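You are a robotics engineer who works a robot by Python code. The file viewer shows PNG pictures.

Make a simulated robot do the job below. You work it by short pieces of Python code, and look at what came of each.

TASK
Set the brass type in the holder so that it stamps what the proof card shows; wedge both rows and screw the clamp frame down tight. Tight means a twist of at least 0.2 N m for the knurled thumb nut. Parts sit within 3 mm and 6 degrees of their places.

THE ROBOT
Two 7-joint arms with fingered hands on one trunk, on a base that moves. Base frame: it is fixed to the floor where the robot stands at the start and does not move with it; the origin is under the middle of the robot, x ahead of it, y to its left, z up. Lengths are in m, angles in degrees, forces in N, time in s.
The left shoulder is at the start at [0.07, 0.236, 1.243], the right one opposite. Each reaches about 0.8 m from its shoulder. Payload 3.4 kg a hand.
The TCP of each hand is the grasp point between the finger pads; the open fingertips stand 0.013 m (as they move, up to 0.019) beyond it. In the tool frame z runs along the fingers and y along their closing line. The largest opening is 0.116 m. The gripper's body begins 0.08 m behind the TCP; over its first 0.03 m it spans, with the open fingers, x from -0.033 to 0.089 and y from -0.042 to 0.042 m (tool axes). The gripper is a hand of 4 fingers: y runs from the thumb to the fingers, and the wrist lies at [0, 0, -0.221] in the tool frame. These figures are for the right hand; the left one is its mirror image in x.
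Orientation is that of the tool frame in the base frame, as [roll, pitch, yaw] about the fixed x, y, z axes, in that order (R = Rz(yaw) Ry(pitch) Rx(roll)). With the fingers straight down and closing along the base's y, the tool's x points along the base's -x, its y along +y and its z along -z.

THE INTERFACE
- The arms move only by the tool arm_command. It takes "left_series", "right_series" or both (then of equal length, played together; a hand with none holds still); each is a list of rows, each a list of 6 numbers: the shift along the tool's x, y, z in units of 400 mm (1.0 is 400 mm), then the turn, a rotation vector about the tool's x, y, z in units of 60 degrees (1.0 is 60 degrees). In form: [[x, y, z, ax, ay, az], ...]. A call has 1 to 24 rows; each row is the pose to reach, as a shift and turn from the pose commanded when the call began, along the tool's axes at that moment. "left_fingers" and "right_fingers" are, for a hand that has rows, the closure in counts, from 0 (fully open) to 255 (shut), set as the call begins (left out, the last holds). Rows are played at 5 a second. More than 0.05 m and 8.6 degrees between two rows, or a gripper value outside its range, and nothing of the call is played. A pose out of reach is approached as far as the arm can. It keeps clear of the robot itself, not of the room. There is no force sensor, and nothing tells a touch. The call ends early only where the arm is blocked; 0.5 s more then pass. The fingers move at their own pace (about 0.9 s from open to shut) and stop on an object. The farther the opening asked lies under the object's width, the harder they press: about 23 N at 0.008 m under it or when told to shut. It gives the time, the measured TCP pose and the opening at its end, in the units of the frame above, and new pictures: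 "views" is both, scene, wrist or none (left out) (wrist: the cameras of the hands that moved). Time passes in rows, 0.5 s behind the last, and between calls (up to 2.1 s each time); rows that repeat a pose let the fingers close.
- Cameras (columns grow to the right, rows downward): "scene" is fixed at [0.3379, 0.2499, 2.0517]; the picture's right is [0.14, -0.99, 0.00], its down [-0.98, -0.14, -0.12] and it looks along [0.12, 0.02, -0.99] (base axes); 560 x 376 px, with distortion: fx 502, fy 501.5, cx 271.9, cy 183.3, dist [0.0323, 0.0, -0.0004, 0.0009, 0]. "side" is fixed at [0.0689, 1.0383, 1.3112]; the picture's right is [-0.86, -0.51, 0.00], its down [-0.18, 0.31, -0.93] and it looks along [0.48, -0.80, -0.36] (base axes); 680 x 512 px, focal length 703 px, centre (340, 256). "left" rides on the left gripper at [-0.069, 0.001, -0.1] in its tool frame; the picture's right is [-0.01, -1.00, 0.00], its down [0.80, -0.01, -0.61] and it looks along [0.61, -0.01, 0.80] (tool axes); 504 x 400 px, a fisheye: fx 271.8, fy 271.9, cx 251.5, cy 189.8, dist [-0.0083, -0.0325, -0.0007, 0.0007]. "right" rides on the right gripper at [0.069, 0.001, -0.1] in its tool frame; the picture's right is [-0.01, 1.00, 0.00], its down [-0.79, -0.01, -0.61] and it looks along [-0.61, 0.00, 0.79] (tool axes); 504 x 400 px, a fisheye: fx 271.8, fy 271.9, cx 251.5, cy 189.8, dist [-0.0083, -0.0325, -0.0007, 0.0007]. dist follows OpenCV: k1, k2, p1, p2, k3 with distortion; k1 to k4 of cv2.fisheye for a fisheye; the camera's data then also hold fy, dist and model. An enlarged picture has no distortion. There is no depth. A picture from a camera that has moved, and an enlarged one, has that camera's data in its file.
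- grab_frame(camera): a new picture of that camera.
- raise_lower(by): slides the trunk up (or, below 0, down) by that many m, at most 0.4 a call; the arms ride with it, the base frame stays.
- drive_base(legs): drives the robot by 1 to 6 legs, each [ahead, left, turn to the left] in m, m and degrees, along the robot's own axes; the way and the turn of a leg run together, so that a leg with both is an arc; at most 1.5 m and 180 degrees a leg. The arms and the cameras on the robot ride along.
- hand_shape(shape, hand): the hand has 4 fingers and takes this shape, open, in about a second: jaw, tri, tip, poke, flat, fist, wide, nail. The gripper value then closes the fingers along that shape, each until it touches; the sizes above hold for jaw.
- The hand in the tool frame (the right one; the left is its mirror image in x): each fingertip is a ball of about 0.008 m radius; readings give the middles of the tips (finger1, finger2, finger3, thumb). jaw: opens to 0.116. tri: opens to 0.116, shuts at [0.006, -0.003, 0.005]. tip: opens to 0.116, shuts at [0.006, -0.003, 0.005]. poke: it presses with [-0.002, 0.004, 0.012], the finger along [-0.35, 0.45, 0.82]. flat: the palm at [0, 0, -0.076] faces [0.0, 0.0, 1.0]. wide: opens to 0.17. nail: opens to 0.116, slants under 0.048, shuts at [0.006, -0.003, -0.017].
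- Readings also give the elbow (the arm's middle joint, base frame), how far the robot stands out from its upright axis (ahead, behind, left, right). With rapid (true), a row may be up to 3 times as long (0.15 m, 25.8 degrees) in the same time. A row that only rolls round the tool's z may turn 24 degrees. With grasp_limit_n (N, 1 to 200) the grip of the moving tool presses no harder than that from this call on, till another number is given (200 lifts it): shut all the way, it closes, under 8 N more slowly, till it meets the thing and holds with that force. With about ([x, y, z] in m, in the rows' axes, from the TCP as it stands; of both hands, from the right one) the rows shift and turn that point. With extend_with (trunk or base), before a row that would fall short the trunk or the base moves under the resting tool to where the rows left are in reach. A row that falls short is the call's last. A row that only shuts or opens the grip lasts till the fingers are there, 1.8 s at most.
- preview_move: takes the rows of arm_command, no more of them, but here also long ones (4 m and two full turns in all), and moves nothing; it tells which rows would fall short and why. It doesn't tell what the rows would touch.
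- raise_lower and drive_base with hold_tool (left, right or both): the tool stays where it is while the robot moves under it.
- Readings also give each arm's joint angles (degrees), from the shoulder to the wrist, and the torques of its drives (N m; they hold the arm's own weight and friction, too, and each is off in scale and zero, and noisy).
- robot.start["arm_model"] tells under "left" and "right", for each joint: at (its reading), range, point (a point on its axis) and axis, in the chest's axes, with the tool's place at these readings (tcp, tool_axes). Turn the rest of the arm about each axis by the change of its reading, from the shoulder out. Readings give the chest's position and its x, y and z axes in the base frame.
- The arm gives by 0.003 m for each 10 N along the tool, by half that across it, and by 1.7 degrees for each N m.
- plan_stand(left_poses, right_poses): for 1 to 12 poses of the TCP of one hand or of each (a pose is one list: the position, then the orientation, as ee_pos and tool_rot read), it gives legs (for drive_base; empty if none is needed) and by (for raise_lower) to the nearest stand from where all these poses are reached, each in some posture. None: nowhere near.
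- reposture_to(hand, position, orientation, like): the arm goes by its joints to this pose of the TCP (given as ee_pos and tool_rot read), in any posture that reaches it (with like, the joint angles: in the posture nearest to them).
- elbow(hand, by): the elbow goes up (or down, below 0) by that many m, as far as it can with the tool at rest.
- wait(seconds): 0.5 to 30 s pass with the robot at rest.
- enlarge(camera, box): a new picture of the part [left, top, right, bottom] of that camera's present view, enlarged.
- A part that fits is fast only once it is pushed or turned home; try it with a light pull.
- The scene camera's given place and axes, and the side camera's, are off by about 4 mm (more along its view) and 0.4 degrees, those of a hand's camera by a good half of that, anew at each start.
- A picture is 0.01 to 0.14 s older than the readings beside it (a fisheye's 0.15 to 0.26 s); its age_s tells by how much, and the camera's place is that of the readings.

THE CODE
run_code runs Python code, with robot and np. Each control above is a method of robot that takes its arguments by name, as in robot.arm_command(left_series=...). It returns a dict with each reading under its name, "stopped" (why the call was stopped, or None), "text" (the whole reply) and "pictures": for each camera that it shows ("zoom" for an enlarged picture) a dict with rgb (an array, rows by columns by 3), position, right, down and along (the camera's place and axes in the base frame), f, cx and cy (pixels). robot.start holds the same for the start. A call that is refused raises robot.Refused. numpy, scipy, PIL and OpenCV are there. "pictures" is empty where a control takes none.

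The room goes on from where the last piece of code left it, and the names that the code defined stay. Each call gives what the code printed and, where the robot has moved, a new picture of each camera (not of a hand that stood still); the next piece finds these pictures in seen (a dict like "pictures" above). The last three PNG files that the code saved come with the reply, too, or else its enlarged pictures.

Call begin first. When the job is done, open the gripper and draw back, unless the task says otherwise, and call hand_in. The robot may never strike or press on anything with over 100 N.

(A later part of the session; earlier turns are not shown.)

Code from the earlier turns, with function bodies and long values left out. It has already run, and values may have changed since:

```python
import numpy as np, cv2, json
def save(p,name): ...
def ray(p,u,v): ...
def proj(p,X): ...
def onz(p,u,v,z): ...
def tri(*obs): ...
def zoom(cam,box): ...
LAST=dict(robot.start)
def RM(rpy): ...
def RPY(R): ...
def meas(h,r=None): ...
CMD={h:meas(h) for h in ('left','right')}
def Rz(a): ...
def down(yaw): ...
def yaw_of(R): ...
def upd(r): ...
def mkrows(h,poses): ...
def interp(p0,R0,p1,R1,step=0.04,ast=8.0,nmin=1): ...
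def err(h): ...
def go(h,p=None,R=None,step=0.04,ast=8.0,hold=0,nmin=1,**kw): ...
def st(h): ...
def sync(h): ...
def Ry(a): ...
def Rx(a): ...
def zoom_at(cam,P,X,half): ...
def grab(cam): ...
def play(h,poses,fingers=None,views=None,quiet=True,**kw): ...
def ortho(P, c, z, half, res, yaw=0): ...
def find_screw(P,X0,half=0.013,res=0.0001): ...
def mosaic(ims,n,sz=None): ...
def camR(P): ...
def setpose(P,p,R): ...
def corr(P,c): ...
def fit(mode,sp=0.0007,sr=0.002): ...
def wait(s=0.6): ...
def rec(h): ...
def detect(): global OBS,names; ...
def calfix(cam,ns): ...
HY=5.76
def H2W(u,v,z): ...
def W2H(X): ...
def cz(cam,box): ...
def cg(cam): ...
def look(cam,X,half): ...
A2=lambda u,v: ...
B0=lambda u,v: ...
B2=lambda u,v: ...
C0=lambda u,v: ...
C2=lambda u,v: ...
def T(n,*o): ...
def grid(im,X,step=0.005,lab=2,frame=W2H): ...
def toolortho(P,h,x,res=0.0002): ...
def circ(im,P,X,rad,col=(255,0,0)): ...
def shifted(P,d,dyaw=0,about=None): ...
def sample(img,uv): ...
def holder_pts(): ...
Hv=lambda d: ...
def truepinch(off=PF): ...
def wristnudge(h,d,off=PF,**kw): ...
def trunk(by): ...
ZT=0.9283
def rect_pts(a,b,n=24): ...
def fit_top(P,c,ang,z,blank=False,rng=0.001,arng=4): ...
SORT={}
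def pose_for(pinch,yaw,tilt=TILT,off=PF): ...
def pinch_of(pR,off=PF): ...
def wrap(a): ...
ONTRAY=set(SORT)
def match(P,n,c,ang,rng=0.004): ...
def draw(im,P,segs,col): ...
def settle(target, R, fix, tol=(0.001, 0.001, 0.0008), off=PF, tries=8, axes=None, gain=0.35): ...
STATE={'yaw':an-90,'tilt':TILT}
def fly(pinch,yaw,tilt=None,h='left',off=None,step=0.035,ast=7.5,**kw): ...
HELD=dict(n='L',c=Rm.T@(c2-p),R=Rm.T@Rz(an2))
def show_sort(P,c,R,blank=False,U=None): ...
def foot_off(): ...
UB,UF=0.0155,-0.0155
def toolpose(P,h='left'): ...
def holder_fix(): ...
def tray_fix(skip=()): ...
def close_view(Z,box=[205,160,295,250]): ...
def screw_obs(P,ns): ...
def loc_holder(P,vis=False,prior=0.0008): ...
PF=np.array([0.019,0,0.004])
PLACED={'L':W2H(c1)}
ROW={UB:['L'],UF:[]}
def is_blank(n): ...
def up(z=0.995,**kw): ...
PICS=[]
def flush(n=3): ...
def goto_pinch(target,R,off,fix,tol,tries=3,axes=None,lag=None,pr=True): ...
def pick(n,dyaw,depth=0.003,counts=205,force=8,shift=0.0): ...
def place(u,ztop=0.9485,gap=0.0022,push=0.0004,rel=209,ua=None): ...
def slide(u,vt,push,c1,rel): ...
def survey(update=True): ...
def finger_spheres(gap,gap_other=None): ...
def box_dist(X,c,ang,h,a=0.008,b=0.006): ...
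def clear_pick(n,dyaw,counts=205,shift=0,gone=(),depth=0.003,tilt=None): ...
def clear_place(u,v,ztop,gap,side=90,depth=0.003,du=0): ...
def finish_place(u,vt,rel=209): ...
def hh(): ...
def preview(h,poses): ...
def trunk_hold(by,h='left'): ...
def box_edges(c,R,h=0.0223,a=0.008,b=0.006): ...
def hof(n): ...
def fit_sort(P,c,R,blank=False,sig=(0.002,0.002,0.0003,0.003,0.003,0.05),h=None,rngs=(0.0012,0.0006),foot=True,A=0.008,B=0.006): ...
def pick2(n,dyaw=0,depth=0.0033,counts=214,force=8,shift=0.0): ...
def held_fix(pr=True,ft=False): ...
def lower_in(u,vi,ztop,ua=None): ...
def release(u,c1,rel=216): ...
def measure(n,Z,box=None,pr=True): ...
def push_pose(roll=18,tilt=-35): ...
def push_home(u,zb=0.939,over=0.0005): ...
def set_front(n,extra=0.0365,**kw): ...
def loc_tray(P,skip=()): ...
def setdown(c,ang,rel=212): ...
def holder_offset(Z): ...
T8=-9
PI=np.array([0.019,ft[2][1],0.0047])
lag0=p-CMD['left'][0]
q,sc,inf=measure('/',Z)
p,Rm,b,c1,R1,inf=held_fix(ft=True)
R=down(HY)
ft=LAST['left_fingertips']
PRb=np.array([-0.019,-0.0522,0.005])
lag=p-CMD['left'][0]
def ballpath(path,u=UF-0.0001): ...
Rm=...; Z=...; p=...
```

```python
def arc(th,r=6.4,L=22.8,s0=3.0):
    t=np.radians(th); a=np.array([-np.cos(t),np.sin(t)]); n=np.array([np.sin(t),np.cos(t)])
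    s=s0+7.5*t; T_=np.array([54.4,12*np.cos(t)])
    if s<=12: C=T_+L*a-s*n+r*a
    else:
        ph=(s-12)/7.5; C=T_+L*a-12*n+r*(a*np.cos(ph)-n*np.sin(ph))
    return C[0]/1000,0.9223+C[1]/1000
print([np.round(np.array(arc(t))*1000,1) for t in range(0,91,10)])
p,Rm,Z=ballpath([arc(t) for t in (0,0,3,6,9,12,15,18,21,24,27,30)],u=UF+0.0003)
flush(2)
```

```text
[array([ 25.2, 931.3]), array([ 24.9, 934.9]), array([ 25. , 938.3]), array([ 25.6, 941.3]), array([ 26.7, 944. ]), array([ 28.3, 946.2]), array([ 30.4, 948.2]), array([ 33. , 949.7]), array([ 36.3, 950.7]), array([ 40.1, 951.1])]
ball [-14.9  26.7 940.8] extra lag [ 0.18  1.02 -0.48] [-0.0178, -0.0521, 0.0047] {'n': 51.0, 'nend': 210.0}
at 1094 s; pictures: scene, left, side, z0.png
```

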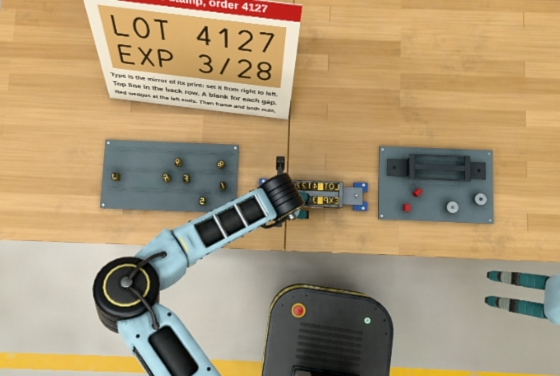

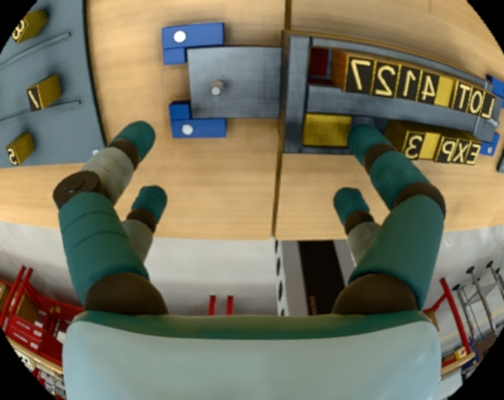

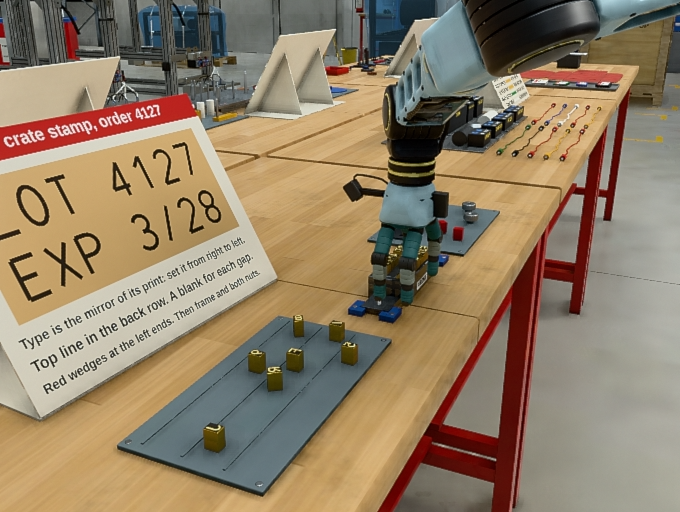

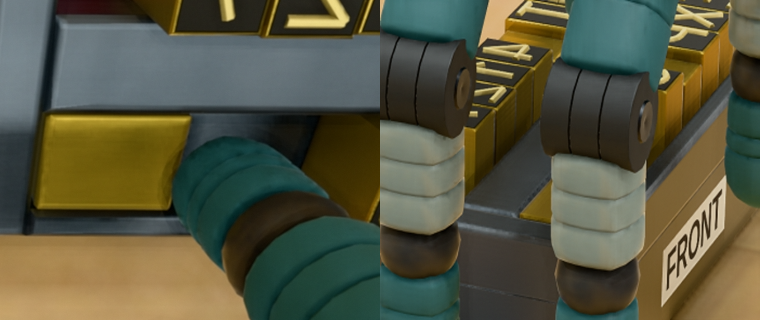

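```python
Z=cz('left',[130,5,470,305]); print(holder_offset(Z))
def stage(path,u=UF+0.0002):
    r=play('left',[(H2W(u,v,z)-R@PRb-lag,R) for v,z in path])
    p,Rm,Z,info=holder_fix(); print('cmd',np.round(np.array(path[-1])*1000,1),'ball',(W2H(p+Rm@PRb)*1000).round(1),'extra lag',Hv(p-CMD['left'][0]-lag),LAST['left_fingertips'][3])
    b=close_view(Z,[285,85,395,185]); o,X=ortho(b,H2W(UF,0.037,0),0.9343,(0.014,0.024),0.0001,HY); PICS.append(grid(o,X,0.002,2)); return p,Rm,Z
stage([(0.024,0.940),(0.022,0.937),(0.021,0.934),(0.021,0.9315)])
stage([(0.023,0.9315),(0.025,0.9315)])
stage([(0.026,0.9315),(0.027,0.9315)])
stage([(0.027,0.9325),(0.027,0.9335)])
stage([(0.027,0.9345),(0.027,0.9355)])
save(mosaic(PICS,3),'z0.png'); PICS.clear()
print(holder_offset(cz('left',[130,5,470,305])))
```

```text
(3, {'backL': 0.1, 'backR': 0.35, 'frontL': -0.1, 'left': -0.15})
cmd [ 21.  931.5] ball [-15.2  21.6 931.3] extra lag [ 0.03  0.6  -0.25] [-0.0178, -0.0521, 0.0047]
cmd [ 25.  931.5] ball [-16.3  25.  931.1] extra lag [-0.99  0.04 -0.36] [-0.0195, -0.0532, 0.0047]
cmd [ 27.  931.5] ball [-16.4  26.4 931.3] extra lag [-1.12 -0.58 -0.23] [-0.0196, -0.0529, 0.004]
cmd [ 27.  933.5] ball [-16.4  26.4 932.8] extra lag [-1.14 -0.59 -0.75] [-0.0196, -0.0529, 0.004]
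cmd [ 27.  935.5] ball [-16.5  26.5 934.8] extra lag [-1.18 -0.45 -0.62] [-0.0189, -0.0525, 0.0056]
(3, {'backL': 0.0, 'backR': 0.28, 'frontL': -0.3, 'left': -0.05})
at 1101 s; pictures: scene, left, side, z0.png
```

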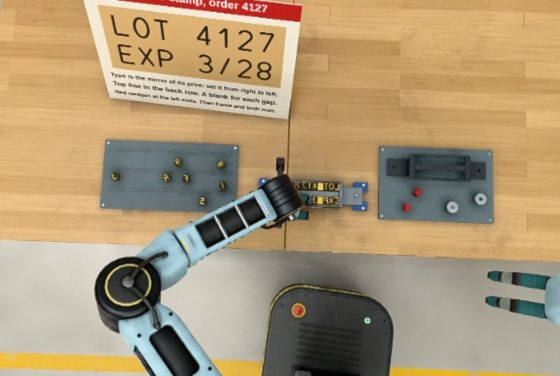

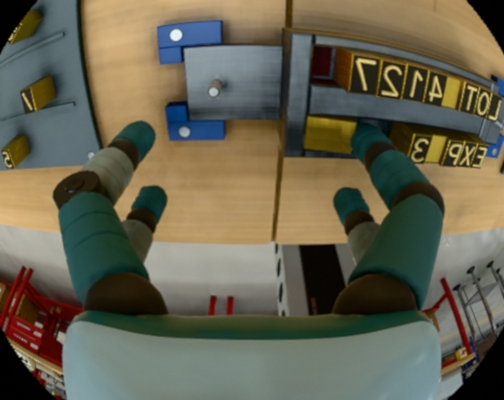

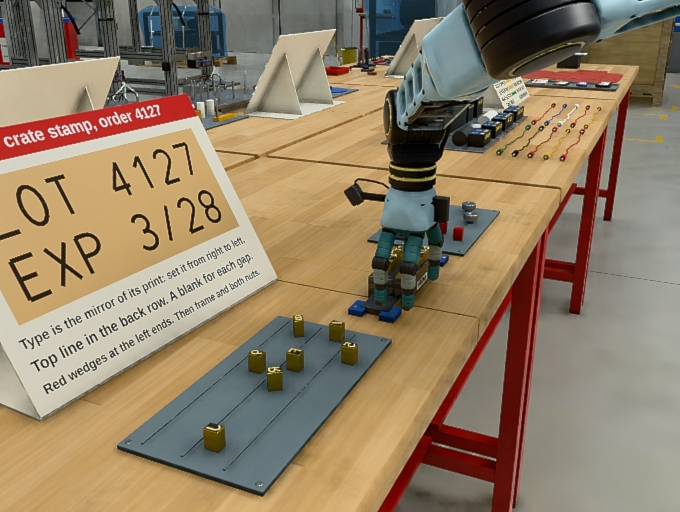

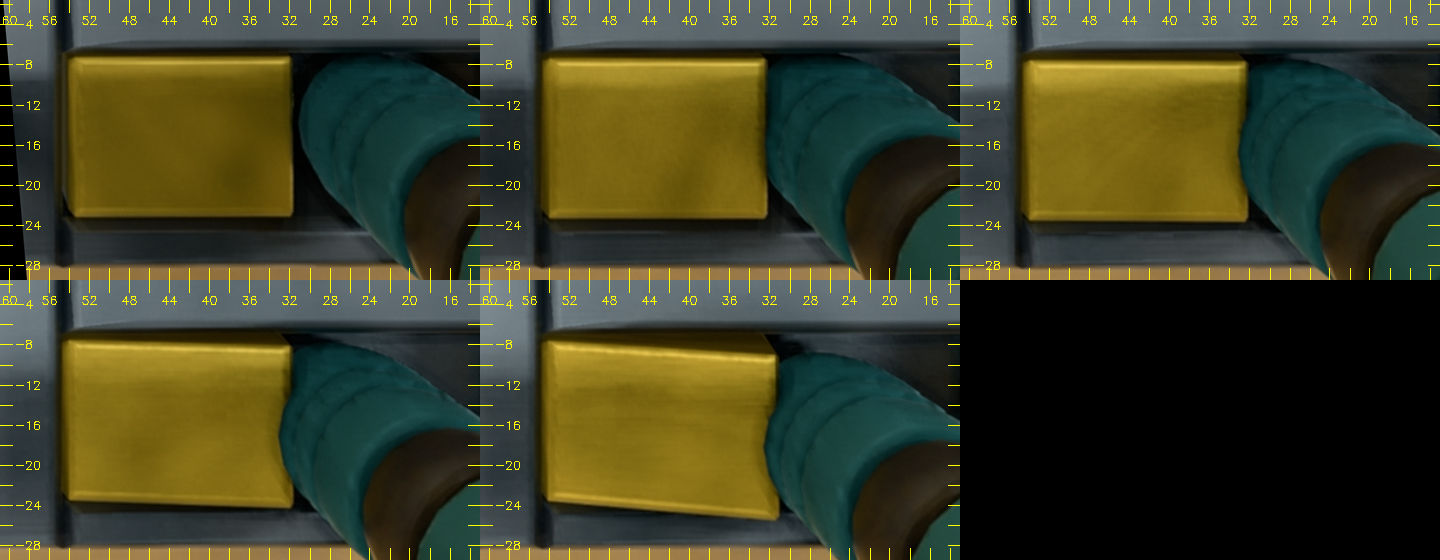

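```python
for ths in ((15,18,21),(24,27,30,33),(36,39,42,45)):
    stage([arc(t,r=4.6) for t in ths])
save(mosaic(PICS,3),'z0.png'); PICS.clear()
save(zoom('left',[280,70,400,190]),'z1.png')
```

```text
cmd [ 26.8 938. ] ball [-15.9  25.9 937.1] extra lag [-0.52 -0.8  -0.81] [-0.0188, -0.052, 0.0044]
cmd [ 27.4 941.1] ball [-15.9  26.8 940.8] extra lag [-0.6  -0.62 -0.39] [-0.0186, -0.0511, 0.005]
cmd [ 28.7 943.9] ball [-15.6  28.1 944.5] extra lag [-0.34 -0.61  0.52] [-0.0195, -0.0528, 0.0047]
at 1106 s; pictures: scene, left, side, z0.png, z1.png
```

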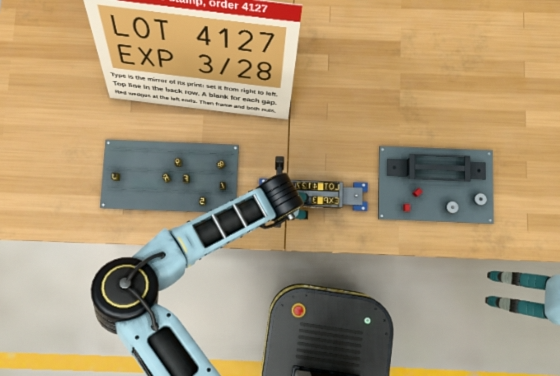

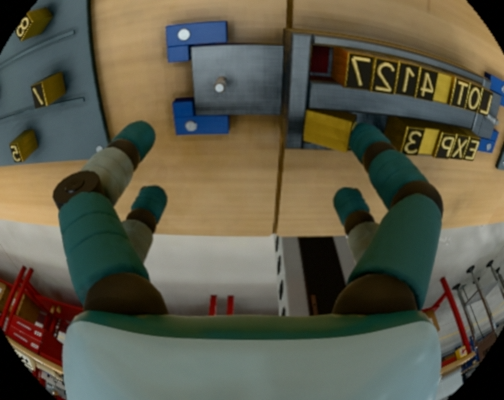

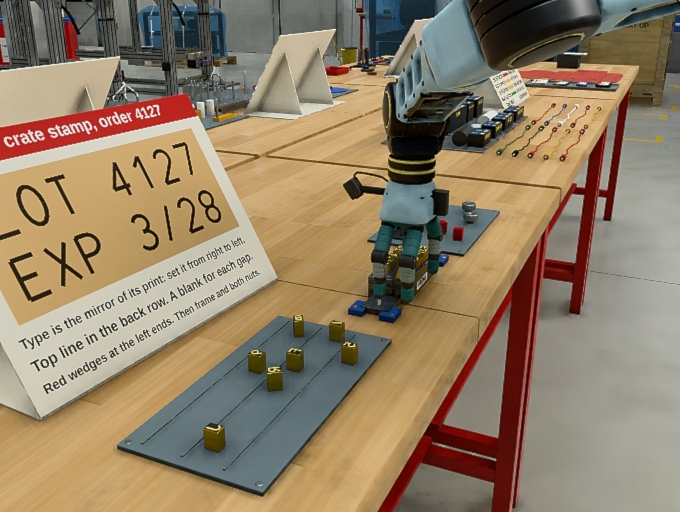

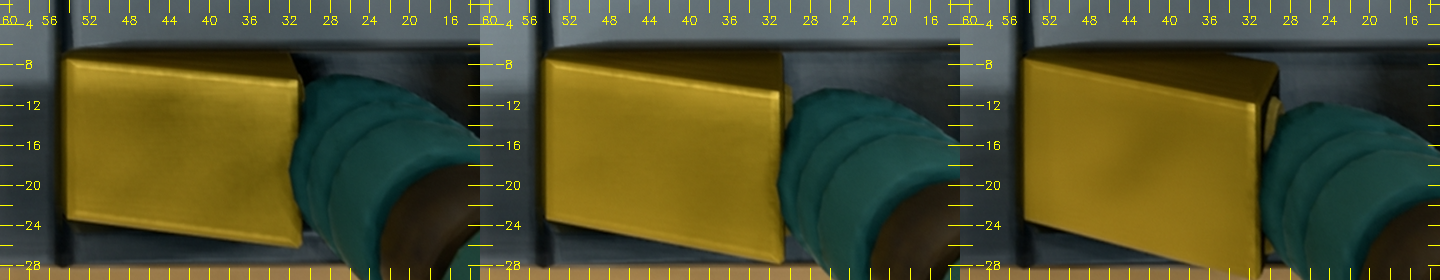

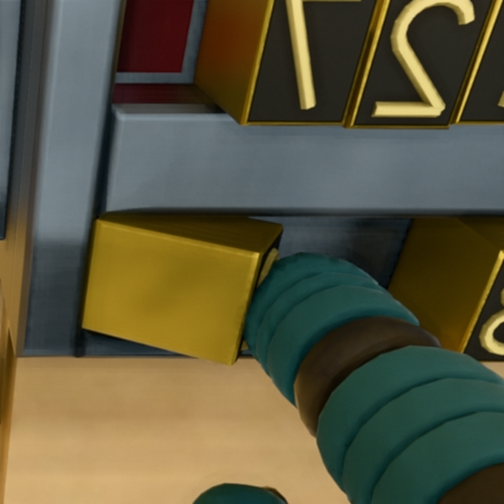

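```python
print([np.round(np.array(arc(t,r=5.2,L=22.5,s0=1.3))*1000,1) for t in range(40,101,10)])
for ths in ((42,46,50,54),(58,62,66,70),(74,78,82,86,90)):
    stage([arc(t,r=5.2+max(0,t-55)*0.03,L=22.5,s0=1.3) for t in ths])
save(mosaic(PICS,3),'z0.png'); PICS.clear()
save(zoom('left',[260,70,380,190]),'z1.png')
```

```text
[array([ 29. , 944.3]), array([ 30.6, 946.2]), array([ 32.6, 947.7]), array([ 35.1, 948.9]), array([ 38. , 949.6]), array([ 41.7, 949.9]), array([ 45.7, 949.6])]
cmd [ 31.3 946.8] ball [-15.7  30.6 947.8] extra lag [-0.39 -0.76  0.86] [-0.0195, -0.0528, 0.0047]
cmd [ 34.9 949.3] ball [-15.7  33.9 951.1] extra lag [-0.23 -0.92  1.49] [-0.0189, -0.0539, 0.0041]
cmd [ 41.5 951. ] ball [-15.5  37.8 954.9] extra lag [-0.04 -3.54  3.19] [-0.0181, -0.0526, 0.004]
at 1112 s; pictures: scene, left, side, z0.png, z1.png
```

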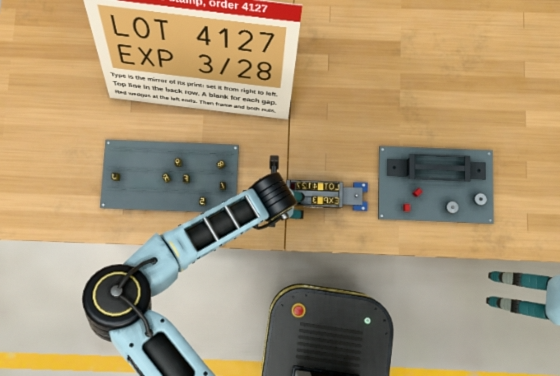

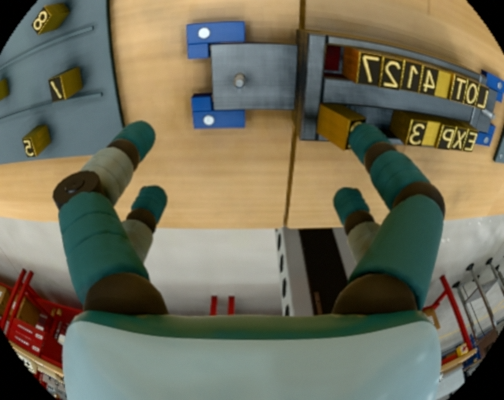

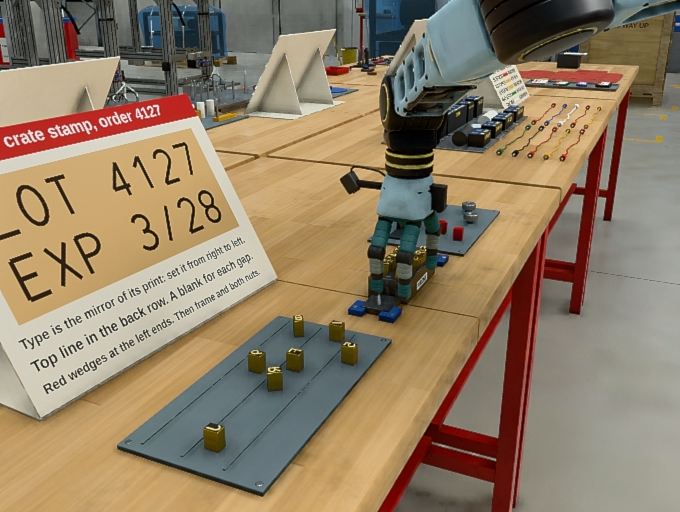

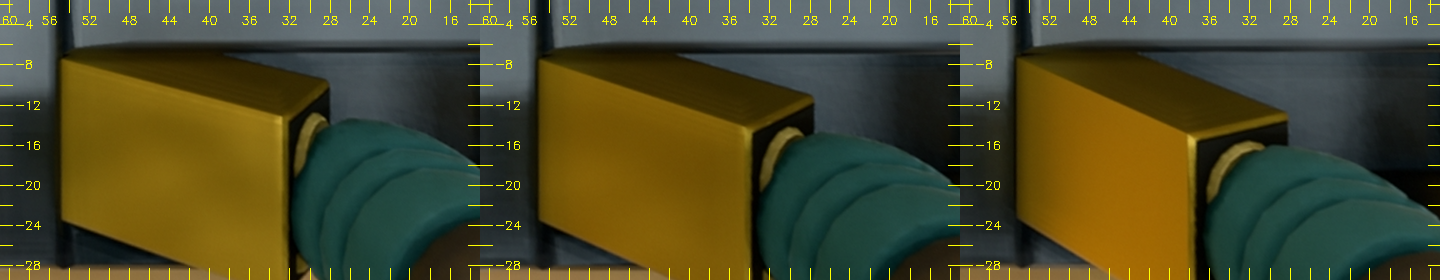

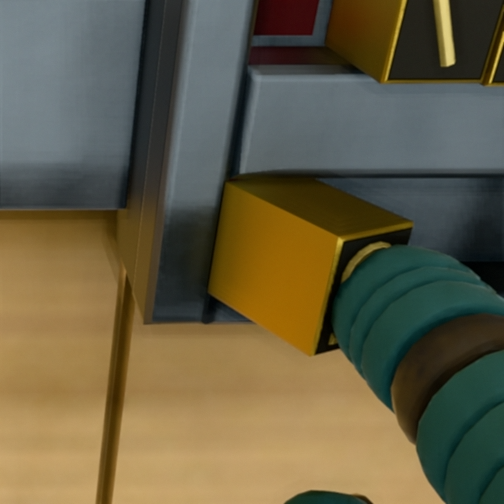

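```python
def arc2(th,r=5.0,L=22.5):
    t=np.radians(th); a=np.array([-np.cos(t),np.sin(t)]); n=np.array([np.sin(t),np.cos(t)])
    s=7.2+6.5*(t-np.radians(67)); C=np.array([54.6,933.8])+(L+r)*a-s*n
    return C[0]/1000,C[1]/1000
print([np.round(np.array(arc2(t))*1000,1) for t in range(67,101,6)])
stage([(0.0408,0.9525),(0.040,0.954),(0.0392,0.9552),arc2(71,4.8)])
stage([arc2(t,4.8) for t in (74,77,80)])
stage([arc2(t,4.8) for t in (83,86,89)])
save(mosaic(PICS,3),'z0.png'); PICS.clear()
save(np.hstack([zoom('left',[260,70,380,190])['rgb'],look('side',H2W(-0.012,0.045,0.942),25)['rgb'][:504]]),'z1.png')
```

```text
[array([ 37.2, 956.3]), array([ 39. , 957.8]), array([ 40.9, 959.2]), array([ 43. , 960.4]), array([ 45.2, 961.5]), array([ 47.4, 962.4])]
cmd [ 38.5 957.1] ball [-15.9  37.6 958.9] extra lag [-0.71 -0.86  1.53] [-0.0193, -0.051, 0.0053]
cmd [ 41.3 959.2] ball [-15.1  41.3 958.9] extra lag [ 0.15 -0.06 -0.2 ] [-0.02, -0.0525, 0.0052]
cmd [ 44.4 960.9] ball [-15.4  45.3 960.6] extra lag [-0.18  0.78 -0.32] [-0.02, -0.0525, 0.0052]
at 1117 s; pictures: scene, left, side, z0.png, z1.png
```

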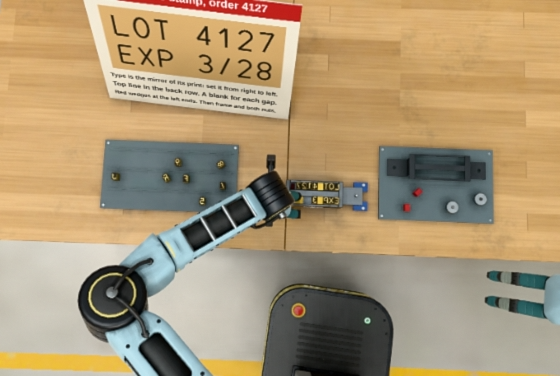

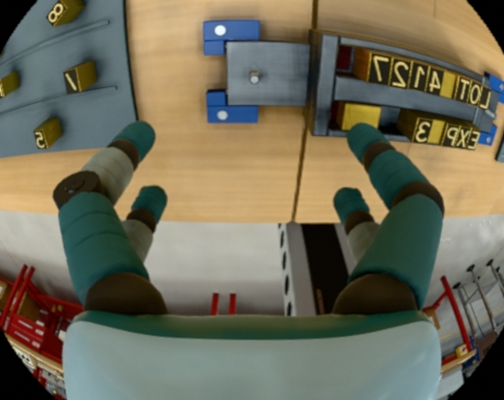

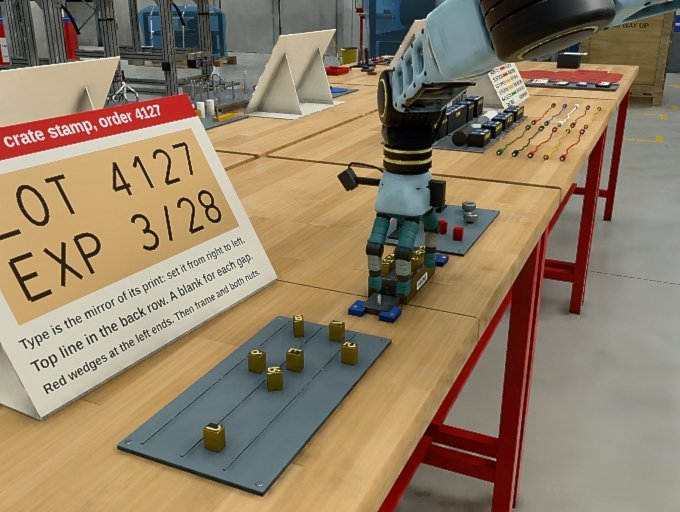

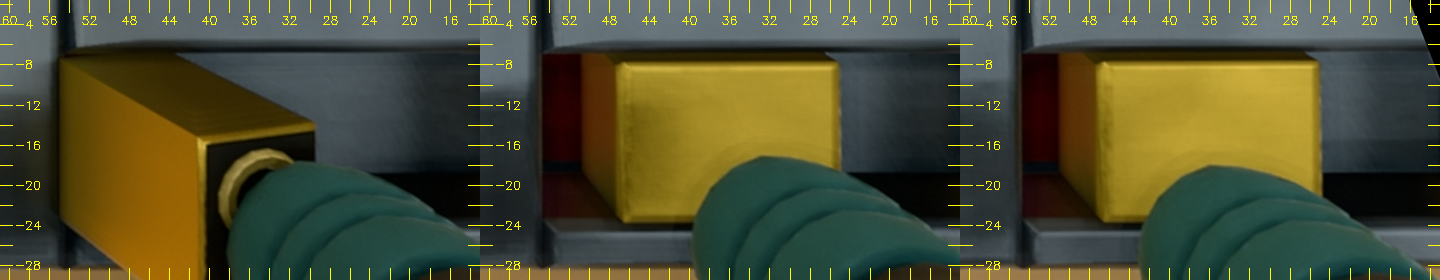

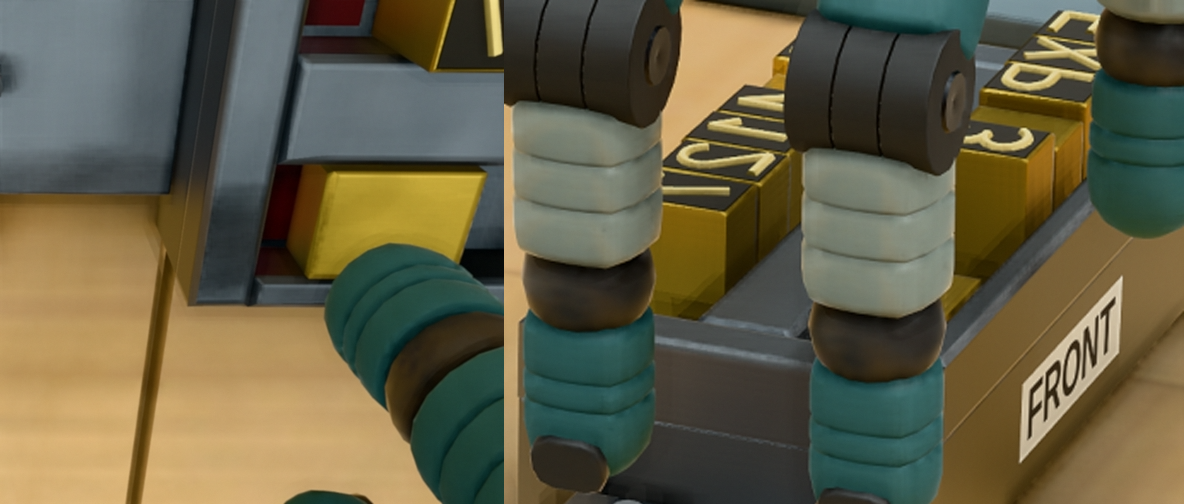

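```python
up(0.985)
def top_pinch(n,u=UF):
    fly(H2W(u,PLACED[n][1],0.985),HY+90,T8,fingers=205); fly(H2W(u,PLACED[n][1],0.972),HY+90,T8); go('left',fingers=214)
    p,Rm,Z,info=holder_fix(); q,sc,inf=measure(n,Z); PLACED[n]=q
    R=CMD['left'][1]; PI=np.array([0.019,-0.0173,0.0047])
    p,Rm,Z,ea=goto_pinch(H2W(q[0]+0.008+0.0066,q[1]+0.0003,0.9545),R,PI,holder_fix,(0.0004,0.0006,0.001),axes=Rz(HY),lag=p-CMD['left'][0],tries=6)
    lag0=p-CMD['left'][0]
    for z in (0.947,0.944,0.9422):
        go('left',CMD['left'][0]+[0,0,z-W2H(CMD['left'][0]+lag0+R@PI)[2]],step=0.002)
        p,Rm,Z,info=holder_fix(); zz=W2H(p+Rm@PI); print(z,(zz*1000).round(1),'extra lag',Hv(p-CMD['left'][0]-lag0))
        if zz[2]<0.9438: break
    go('left',fingers=255,grasp_limit_n=8); p,Rm,Z,info=holder_fix(); print(LAST['left_fingertips'][1:3],(W2H(p+Rm@PF)*1000).round(1))
    q,sc,inf=measure(n,Z); HELD.update(n=n,c=Rm.T@(H2W(*q)-p),R=Rm.T@Rz(HY))
    go('left',CMD['left'][0]+[0,0,0.007],step=0.001); p,Rm,b,c1,R1,inf=held_fix(); PICS.append(show_sort(b,c1,R1))
    if inf['n']<15 or abs(inf['dx'][1])>0.7: raise RuntimeError('not lifted')
    ROW[u].remove(n); PLACED.pop(n)
    go('left',CMD['left'][0]+Rz(HY)@[0,0.001,0.008],step=0.0015); go('left',CMD['left'][0]+Rz(HY)@[0,0.002,0.016],step=0.003)
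    p,Rm,b,c1,R1,inf=held_fix(ft=True); PICS.append(show_sort(b,c1,R1)); HELD.update(c=Rm.T@(c1-p),R=Rm.T@R1)
    if inf['n']<25 or abs(inf['dx'][2])>1.2: raise RuntimeError('grip doubtful')
def park(c):
    n=HELD['n']; R=CMD['left'][1]; off=foot_off()
    fly(np.r_[c[:2],0.975],STATE['yaw'],step=0.012); fly(np.r_[c[:2],0.945],STATE['yaw'],step=0.006)
    p,Rm,Z,ea=goto_pinch(np.r_[c[:2],0.913],R,off,tray_fix,(0.004,0.004,0.004))
    p,Rm,Z,ea=goto_pinch(np.r_[c[:2],0.9056],R,off,tray_fix,(0.003,0.003,0.0008),lag=p-CMD['left'][0],tries=2)
    top=p+Rm@HELD['c']; top[2]=ZT
    go('left',fingers=255,grasp_limit_n=2,hold=1); go('left',fingers=205); wait(0.5); go('left',CMD['left'][0]+[0,0,0.025],step=0.008)
    SORT[n]=[top,HY]; ONTRAY.add(n); up()
PLACED['3'][1]=-0.0004
try:
    top_pinch('3'); park(H2W(0.061,0.365,0))
finally: flush(3)
```

```text
3 [-15.    -0.87 944.81] yaw 0.0 n 68 ncc 0.96
   err [ 0.1 -0.   0.7] tries 2 {'n': 92.0, 'nend': 126.0}
0.947 [ -0.    0.1 947.8] extra lag [0.25 0.65 0.86]
0.944 [  0.1  -1.  944. ] extra lag [ 0.35 -0.34  0.03]
0.9422 [  0.9  -1.2 943.5] extra lag [ 1.11 -0.6   1.25]
[[0.0185, 0.0131, 0.0039], [0.0186, -0.0152, 0.0042]] [-15.7  -1.4 943.6]
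    3 [-14.8   -0.98 944.8 ] yaw 0.5 n 28 ncc 0.88
   foot [-16.1   1.3 928.1] top [-16.1   1.3 950.6] rpy [ 0.2  0.2 -0.6] inhand n 28 [0.   0.52 0.83] lag [1.91 0.4  0.46] 85.0 26.0
   foot [-16.8   3.4 952.9] top [-16.7   3.4 975.4] rpy [0.1 0.2 0.1] inhand n 46 [0.16 0.38 0.59] lag [ 1.11 -0.37  1.56] 85.0 226.0
   err [0.5 0.5 1.9] tries 1 {'n': 3, 'res': 0.1}
   err [ 0.1 -0.7  0.2] tries 1 {'n': 3, 'res': 0.04}
at 1155 s; pictures: scene, left, side, z0.png
```

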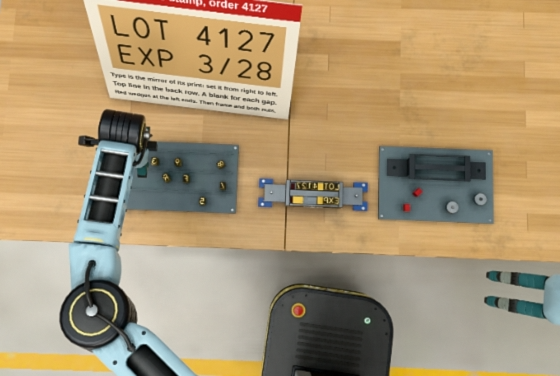

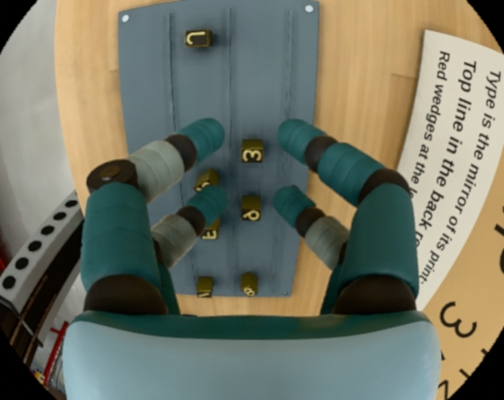

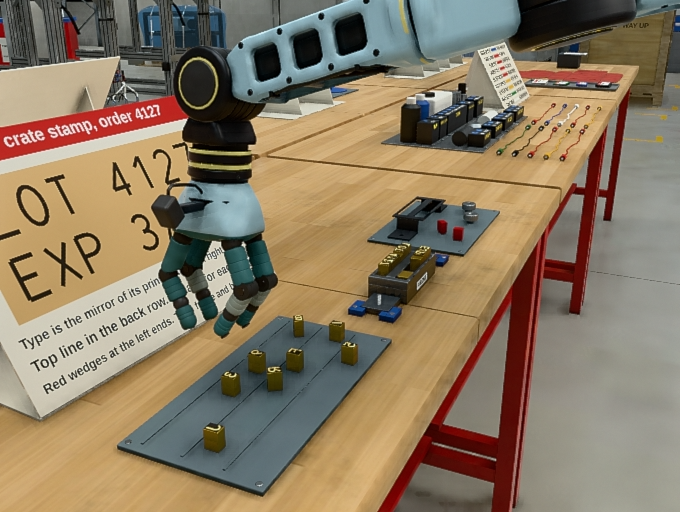

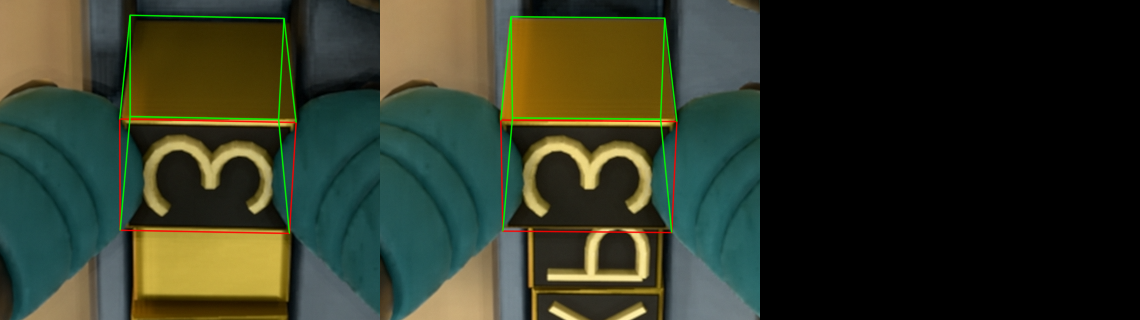

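```python
fly(H2W(UF-0.038,0.09,0.99),HY,0,fingers=60); R=down(HY)
p,Rm,Z,ea=goto_pinch(H2W(UF,0.040,0.957),R,PRb,holder_fix,(0.001,0.001,0.002),axes=Rz(HY))
p,Rm,Z,ea=goto_pinch(H2W(UF,0.040,0.944),R,PRb,holder_fix,(0.0007,0.001,0.0005),axes=Rz(HY),lag=p-CMD['left'][0],tries=4)
lag=p-CMD['left'][0]
def stage(path,u=UF):
    r=play('left',[(H2W(u,v,z)-R@PRb-lag,R) for v,z in path])
    p,Rm,Z,info=holder_fix(); print('cmd',np.round(np.array(path[-1])*1000,1),'ball',(W2H(p+Rm@PRb)*1000).round(1),'extra lag',Hv(p-CMD['left'][0]-lag))
    uv=proj(cg('left'),H2W(UF,0.027,0.935))[0]
    b=close_view(Z,[uv[0]-80,uv[1]-70,uv[0]+80,uv[1]+70]); o,X=ortho(b,H2W(UF,0.025,0),0.9343,(0.014,0.036),0.0001,HY); PICS.append(grid(o,X,0.002,2)); return p,Rm,Z
stage([(0.040,0.942),(0.040,0.9403),(0.038,0.9403),(0.036,0.9403),(0.034,0.9403),(0.032,0.9403),(0.031,0.9403),(0.031,0.943),(0.031,0.95),(0.031,0.96)])
save(mosaic(PICS,1),'z0.png'); PICS.clear()
```

```text
err [ 0.7 -0.1  0.5] tries 2 {'n': 65.0, 'nend': 219.0}
   err [-0.1  0.1  0.1] tries 2 {'n': 43.0, 'nend': 210.0}
cmd [ 31. 960.] ball [-16.1  31.4 959.1] extra lag [-0.63  0.39 -0.79]
at 1166 s; pictures: scene, left, side, z0.png
```

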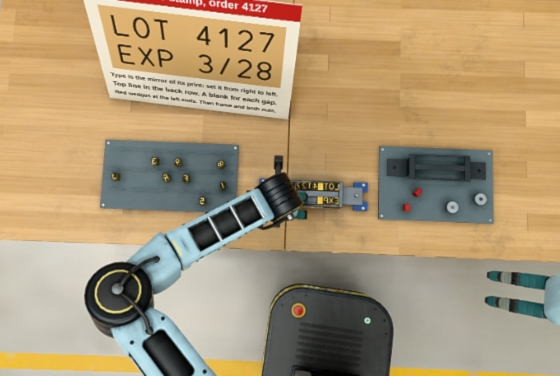

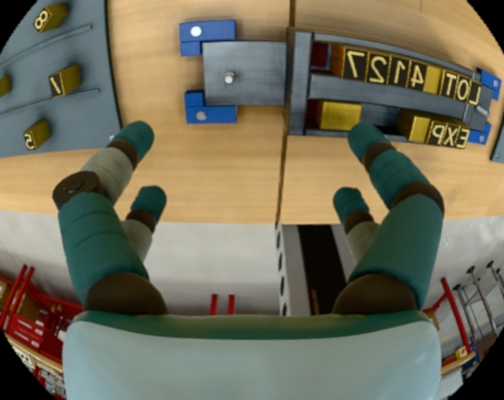

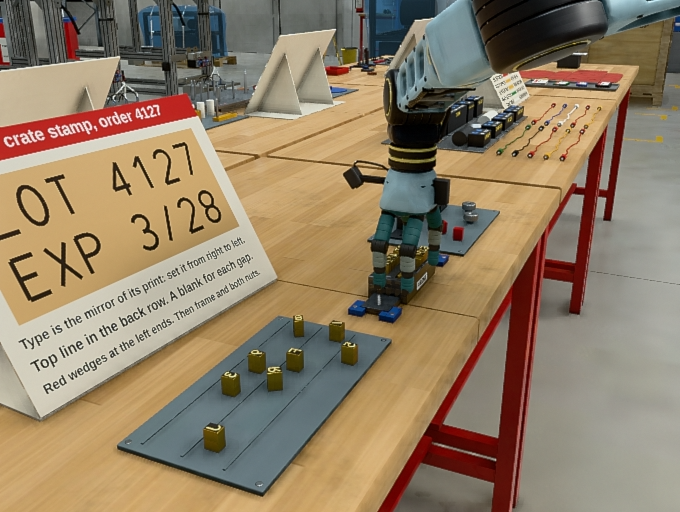

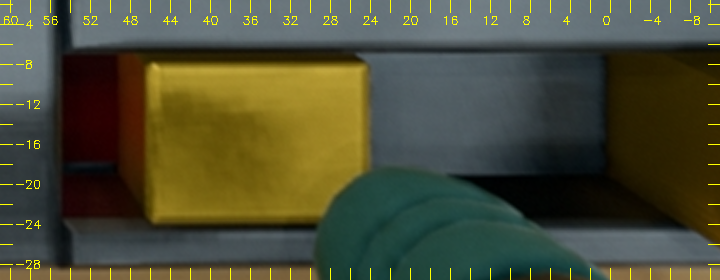

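```python
up(1.0); fly(H2W(-0.02,0.13,1.0),116,-19,fingers=200)
ims=[]
for c in (200,60):
    go('left',fingers=c); wait(); ft=LAST['left_fingertips']
    Zl=cz('left',[100,10,400,310]); dd,info=loc_holder(Zl); p,Rm=toolpose(shifted(Zl,dd))
    tip=np.array([-0.019,0.008+0.0579*(1-c/255),0.005]); S=look('side',p+Rm@tip,22)
    ys=np.arange(-0.018,0.018,0.00007); zs=np.arange(-0.022,0.016,0.00007); Zg,Yg=np.meshgrid(zs,ys,indexing='ij')
    X=p+(np.stack([np.zeros_like(Yg),Yg,Zg],-1)+tip)@Rm.T
    im=sample(S['rgb'],proj(S,X.reshape(-1,3)).reshape(*Yg.shape,2)).copy()
    cx,cy=int(0.018/0.00007),int(0.022/0.00007)
    for r_ in (0.008,0.010): cv2.circle(im,(cx,cy),int(r_/0.00007),(255,0,0),1)
    cv2.drawMarker(im,(cx,cy),(255,0,0)); ims.append(im); print(ft[0],Rm.T@(S['position']-p))
save(np.hstack(ims),'z0.png')
```

```text
[-0.0189, 0.0209, 0.0053] [-0.8633  0.0156 -0.0118]
[-0.0187, 0.0525, 0.0051] [-0.8636  0.0156 -0.0116]
at 1173 s; pictures: scene, left, side, z0.png
```

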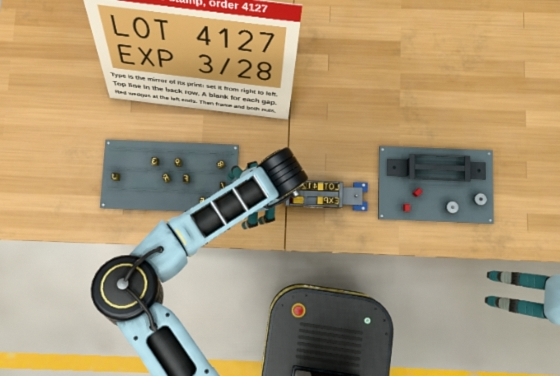

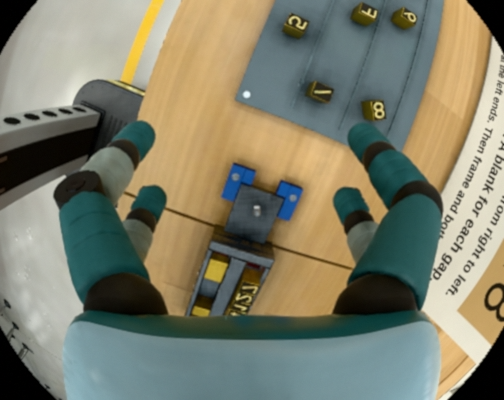

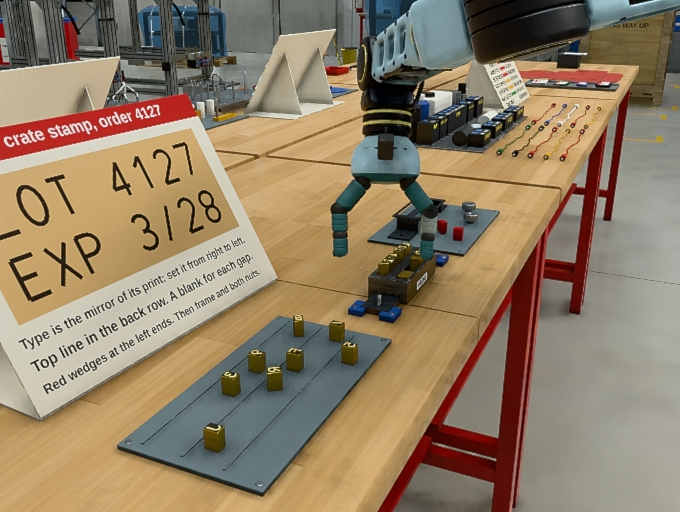

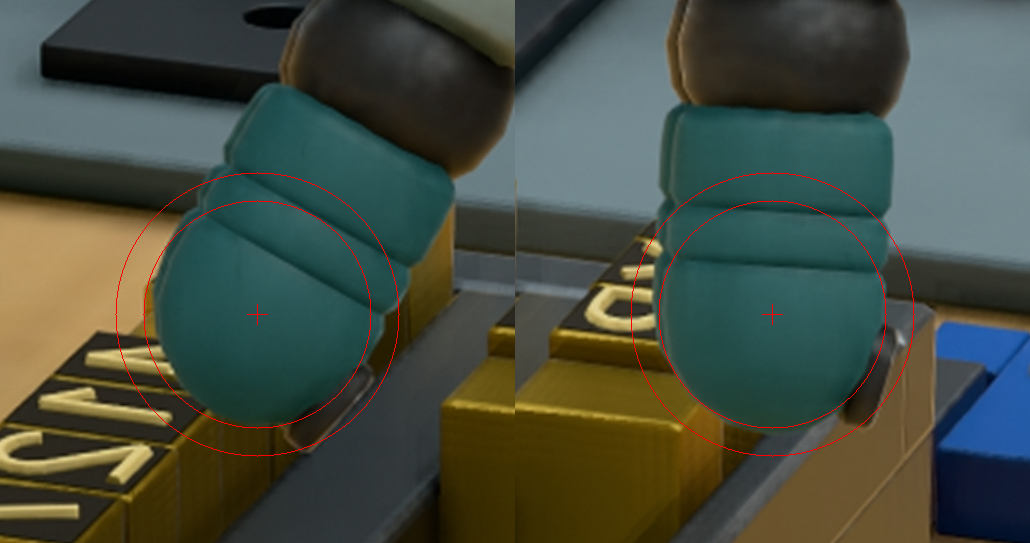

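```python
fly(H2W(UF-0.038,0.088,0.99),HY,0,fingers=140); R=down(HY); wait(); print(LAST['left_fingertips'])
PRb=np.array([-0.019,-0.0341,0.005])
p,Rm,Z,ea=goto_pinch(H2W(UF,0.0535,0.957),R,PRb,holder_fix,(0.001,0.001,0.002),axes=Rz(HY))
p,Rm,Z,ea=goto_pinch(H2W(UF,0.0535,0.945),R,PRb,holder_fix,(0.0007,0.0007,0.0006),axes=Rz(HY),lag=p-CMD['left'][0],tries=4)
lag=p-CMD['left'][0]
stage([(0.0535,0.943),(0.0533,0.9412),(0.052,0.9408),(0.051,0.9403),(0.050,0.9398),(0.049,0.9393),(0.048,0.9388),(0.0467,0.9383)])
stage([(0.0475,0.940),(0.0475,0.945),(0.0475,0.955),(0.040,0.965)])
save(mosaic(PICS,1),'z0.png'); PICS.clear()
```

```text
[[-0.0194, 0.0342, 0.0055], [0.0197, 0.034, 0.005], [0.0192, -0.035, 0.0052], [-0.0191, -0.0348, 0.0045]]
   err [ 0.5 -0.2  0.3] tries 2 {'n': 61.0, 'nend': 212.0}
   err [-0.1 -0.   0.2] tries 2 {'n': 40.0, 'nend': 207.0}
cmd [ 46.7 938.3] ball [-15.9  46.9 937.6] extra lag [-0.49  0.15 -0.83]
cmd [ 40. 965.] ball [-14.6  39.9 964.6] extra lag [ 0.72 -0.18 -0.46]
at 1187 s; pictures: scene, left, side, z0.png
```

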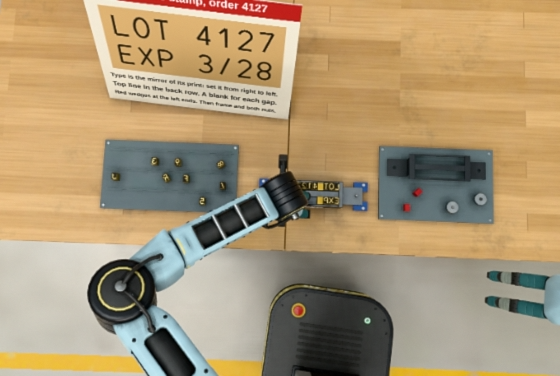

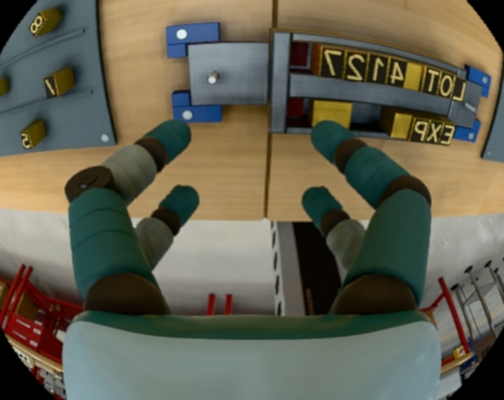

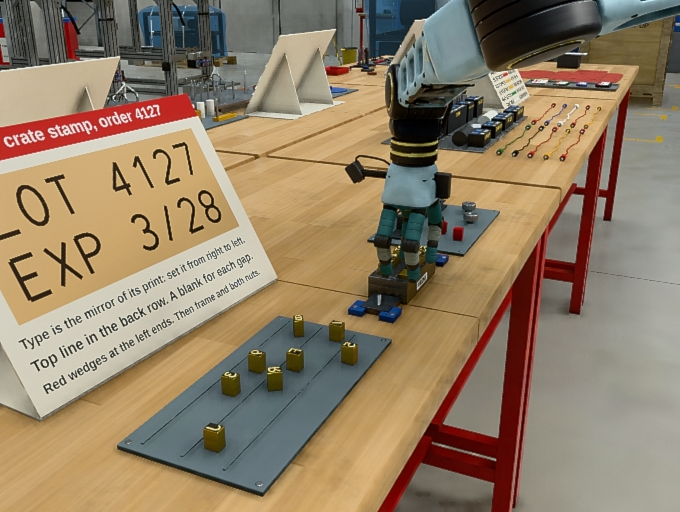

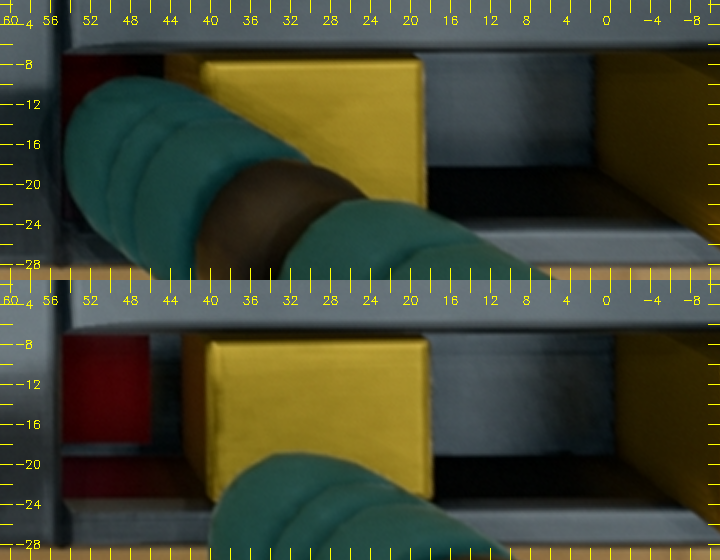

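```python
go('left',fingers=190); go('left',fingers=209); wait(); ft=LAST['left_fingertips']; print(ft)
PRb=np.array([-0.019,0.0185,0.005])   # now the left ball
p,Rm,Z,ea=goto_pinch(H2W(UF,0.0478,0.957),R,PRb,holder_fix,(0.001,0.001,0.002),axes=Rz(HY),lag=lag)
p,Rm,Z,ea=goto_pinch(H2W(UF,0.0478,0.945),R,PRb,holder_fix,(0.0004,0.0006,0.0007),axes=Rz(HY),lag=p-CMD['left'][0],tries=5)
lag=p-CMD['left'][0]
stage([(0.0478,0.943),(0.0477,0.9415),(0.0473,0.940),(0.0468,0.9385),(0.046,0.937),(0.0455,0.9355)])
stage([(0.0453,0.934),(0.0453,0.9325)])
save(mosaic(PICS,1),'z0.png'); PICS.clear(); print(LAST['left_fingertips'])
```

```text
[[-0.0199, 0.0183, 0.0058], [0.019, 0.0181, 0.0057], [0.0185, -0.0176, 0.0044], [-0.0182, -0.0187, 0.0042]]
   err [-0.7 -0.5 -1.7] tries 1 {'n': 82.0, 'nend': 221.0}
   err [-0.2 -0.1  0.4] tries 2 {'n': 55.0, 'nend': 204.0}
cmd [ 45.5 935.5] ball [-15.   45.2 936.4] extra lag [ 0.57 -0.31  0.89]
cmd [ 45.3 932.5] ball [-14.9  44.9 933.3] extra lag [ 0.63 -0.41  0.73]
[[-0.0196, 0.0194, 0.0045], [0.019, 0.0181, 0.0057], [0.0185, -0.0176, 0.0044], [-0.0193, -0.0189, 0.0042]]
at 1199 s; pictures: scene, left, side, z0.png
```

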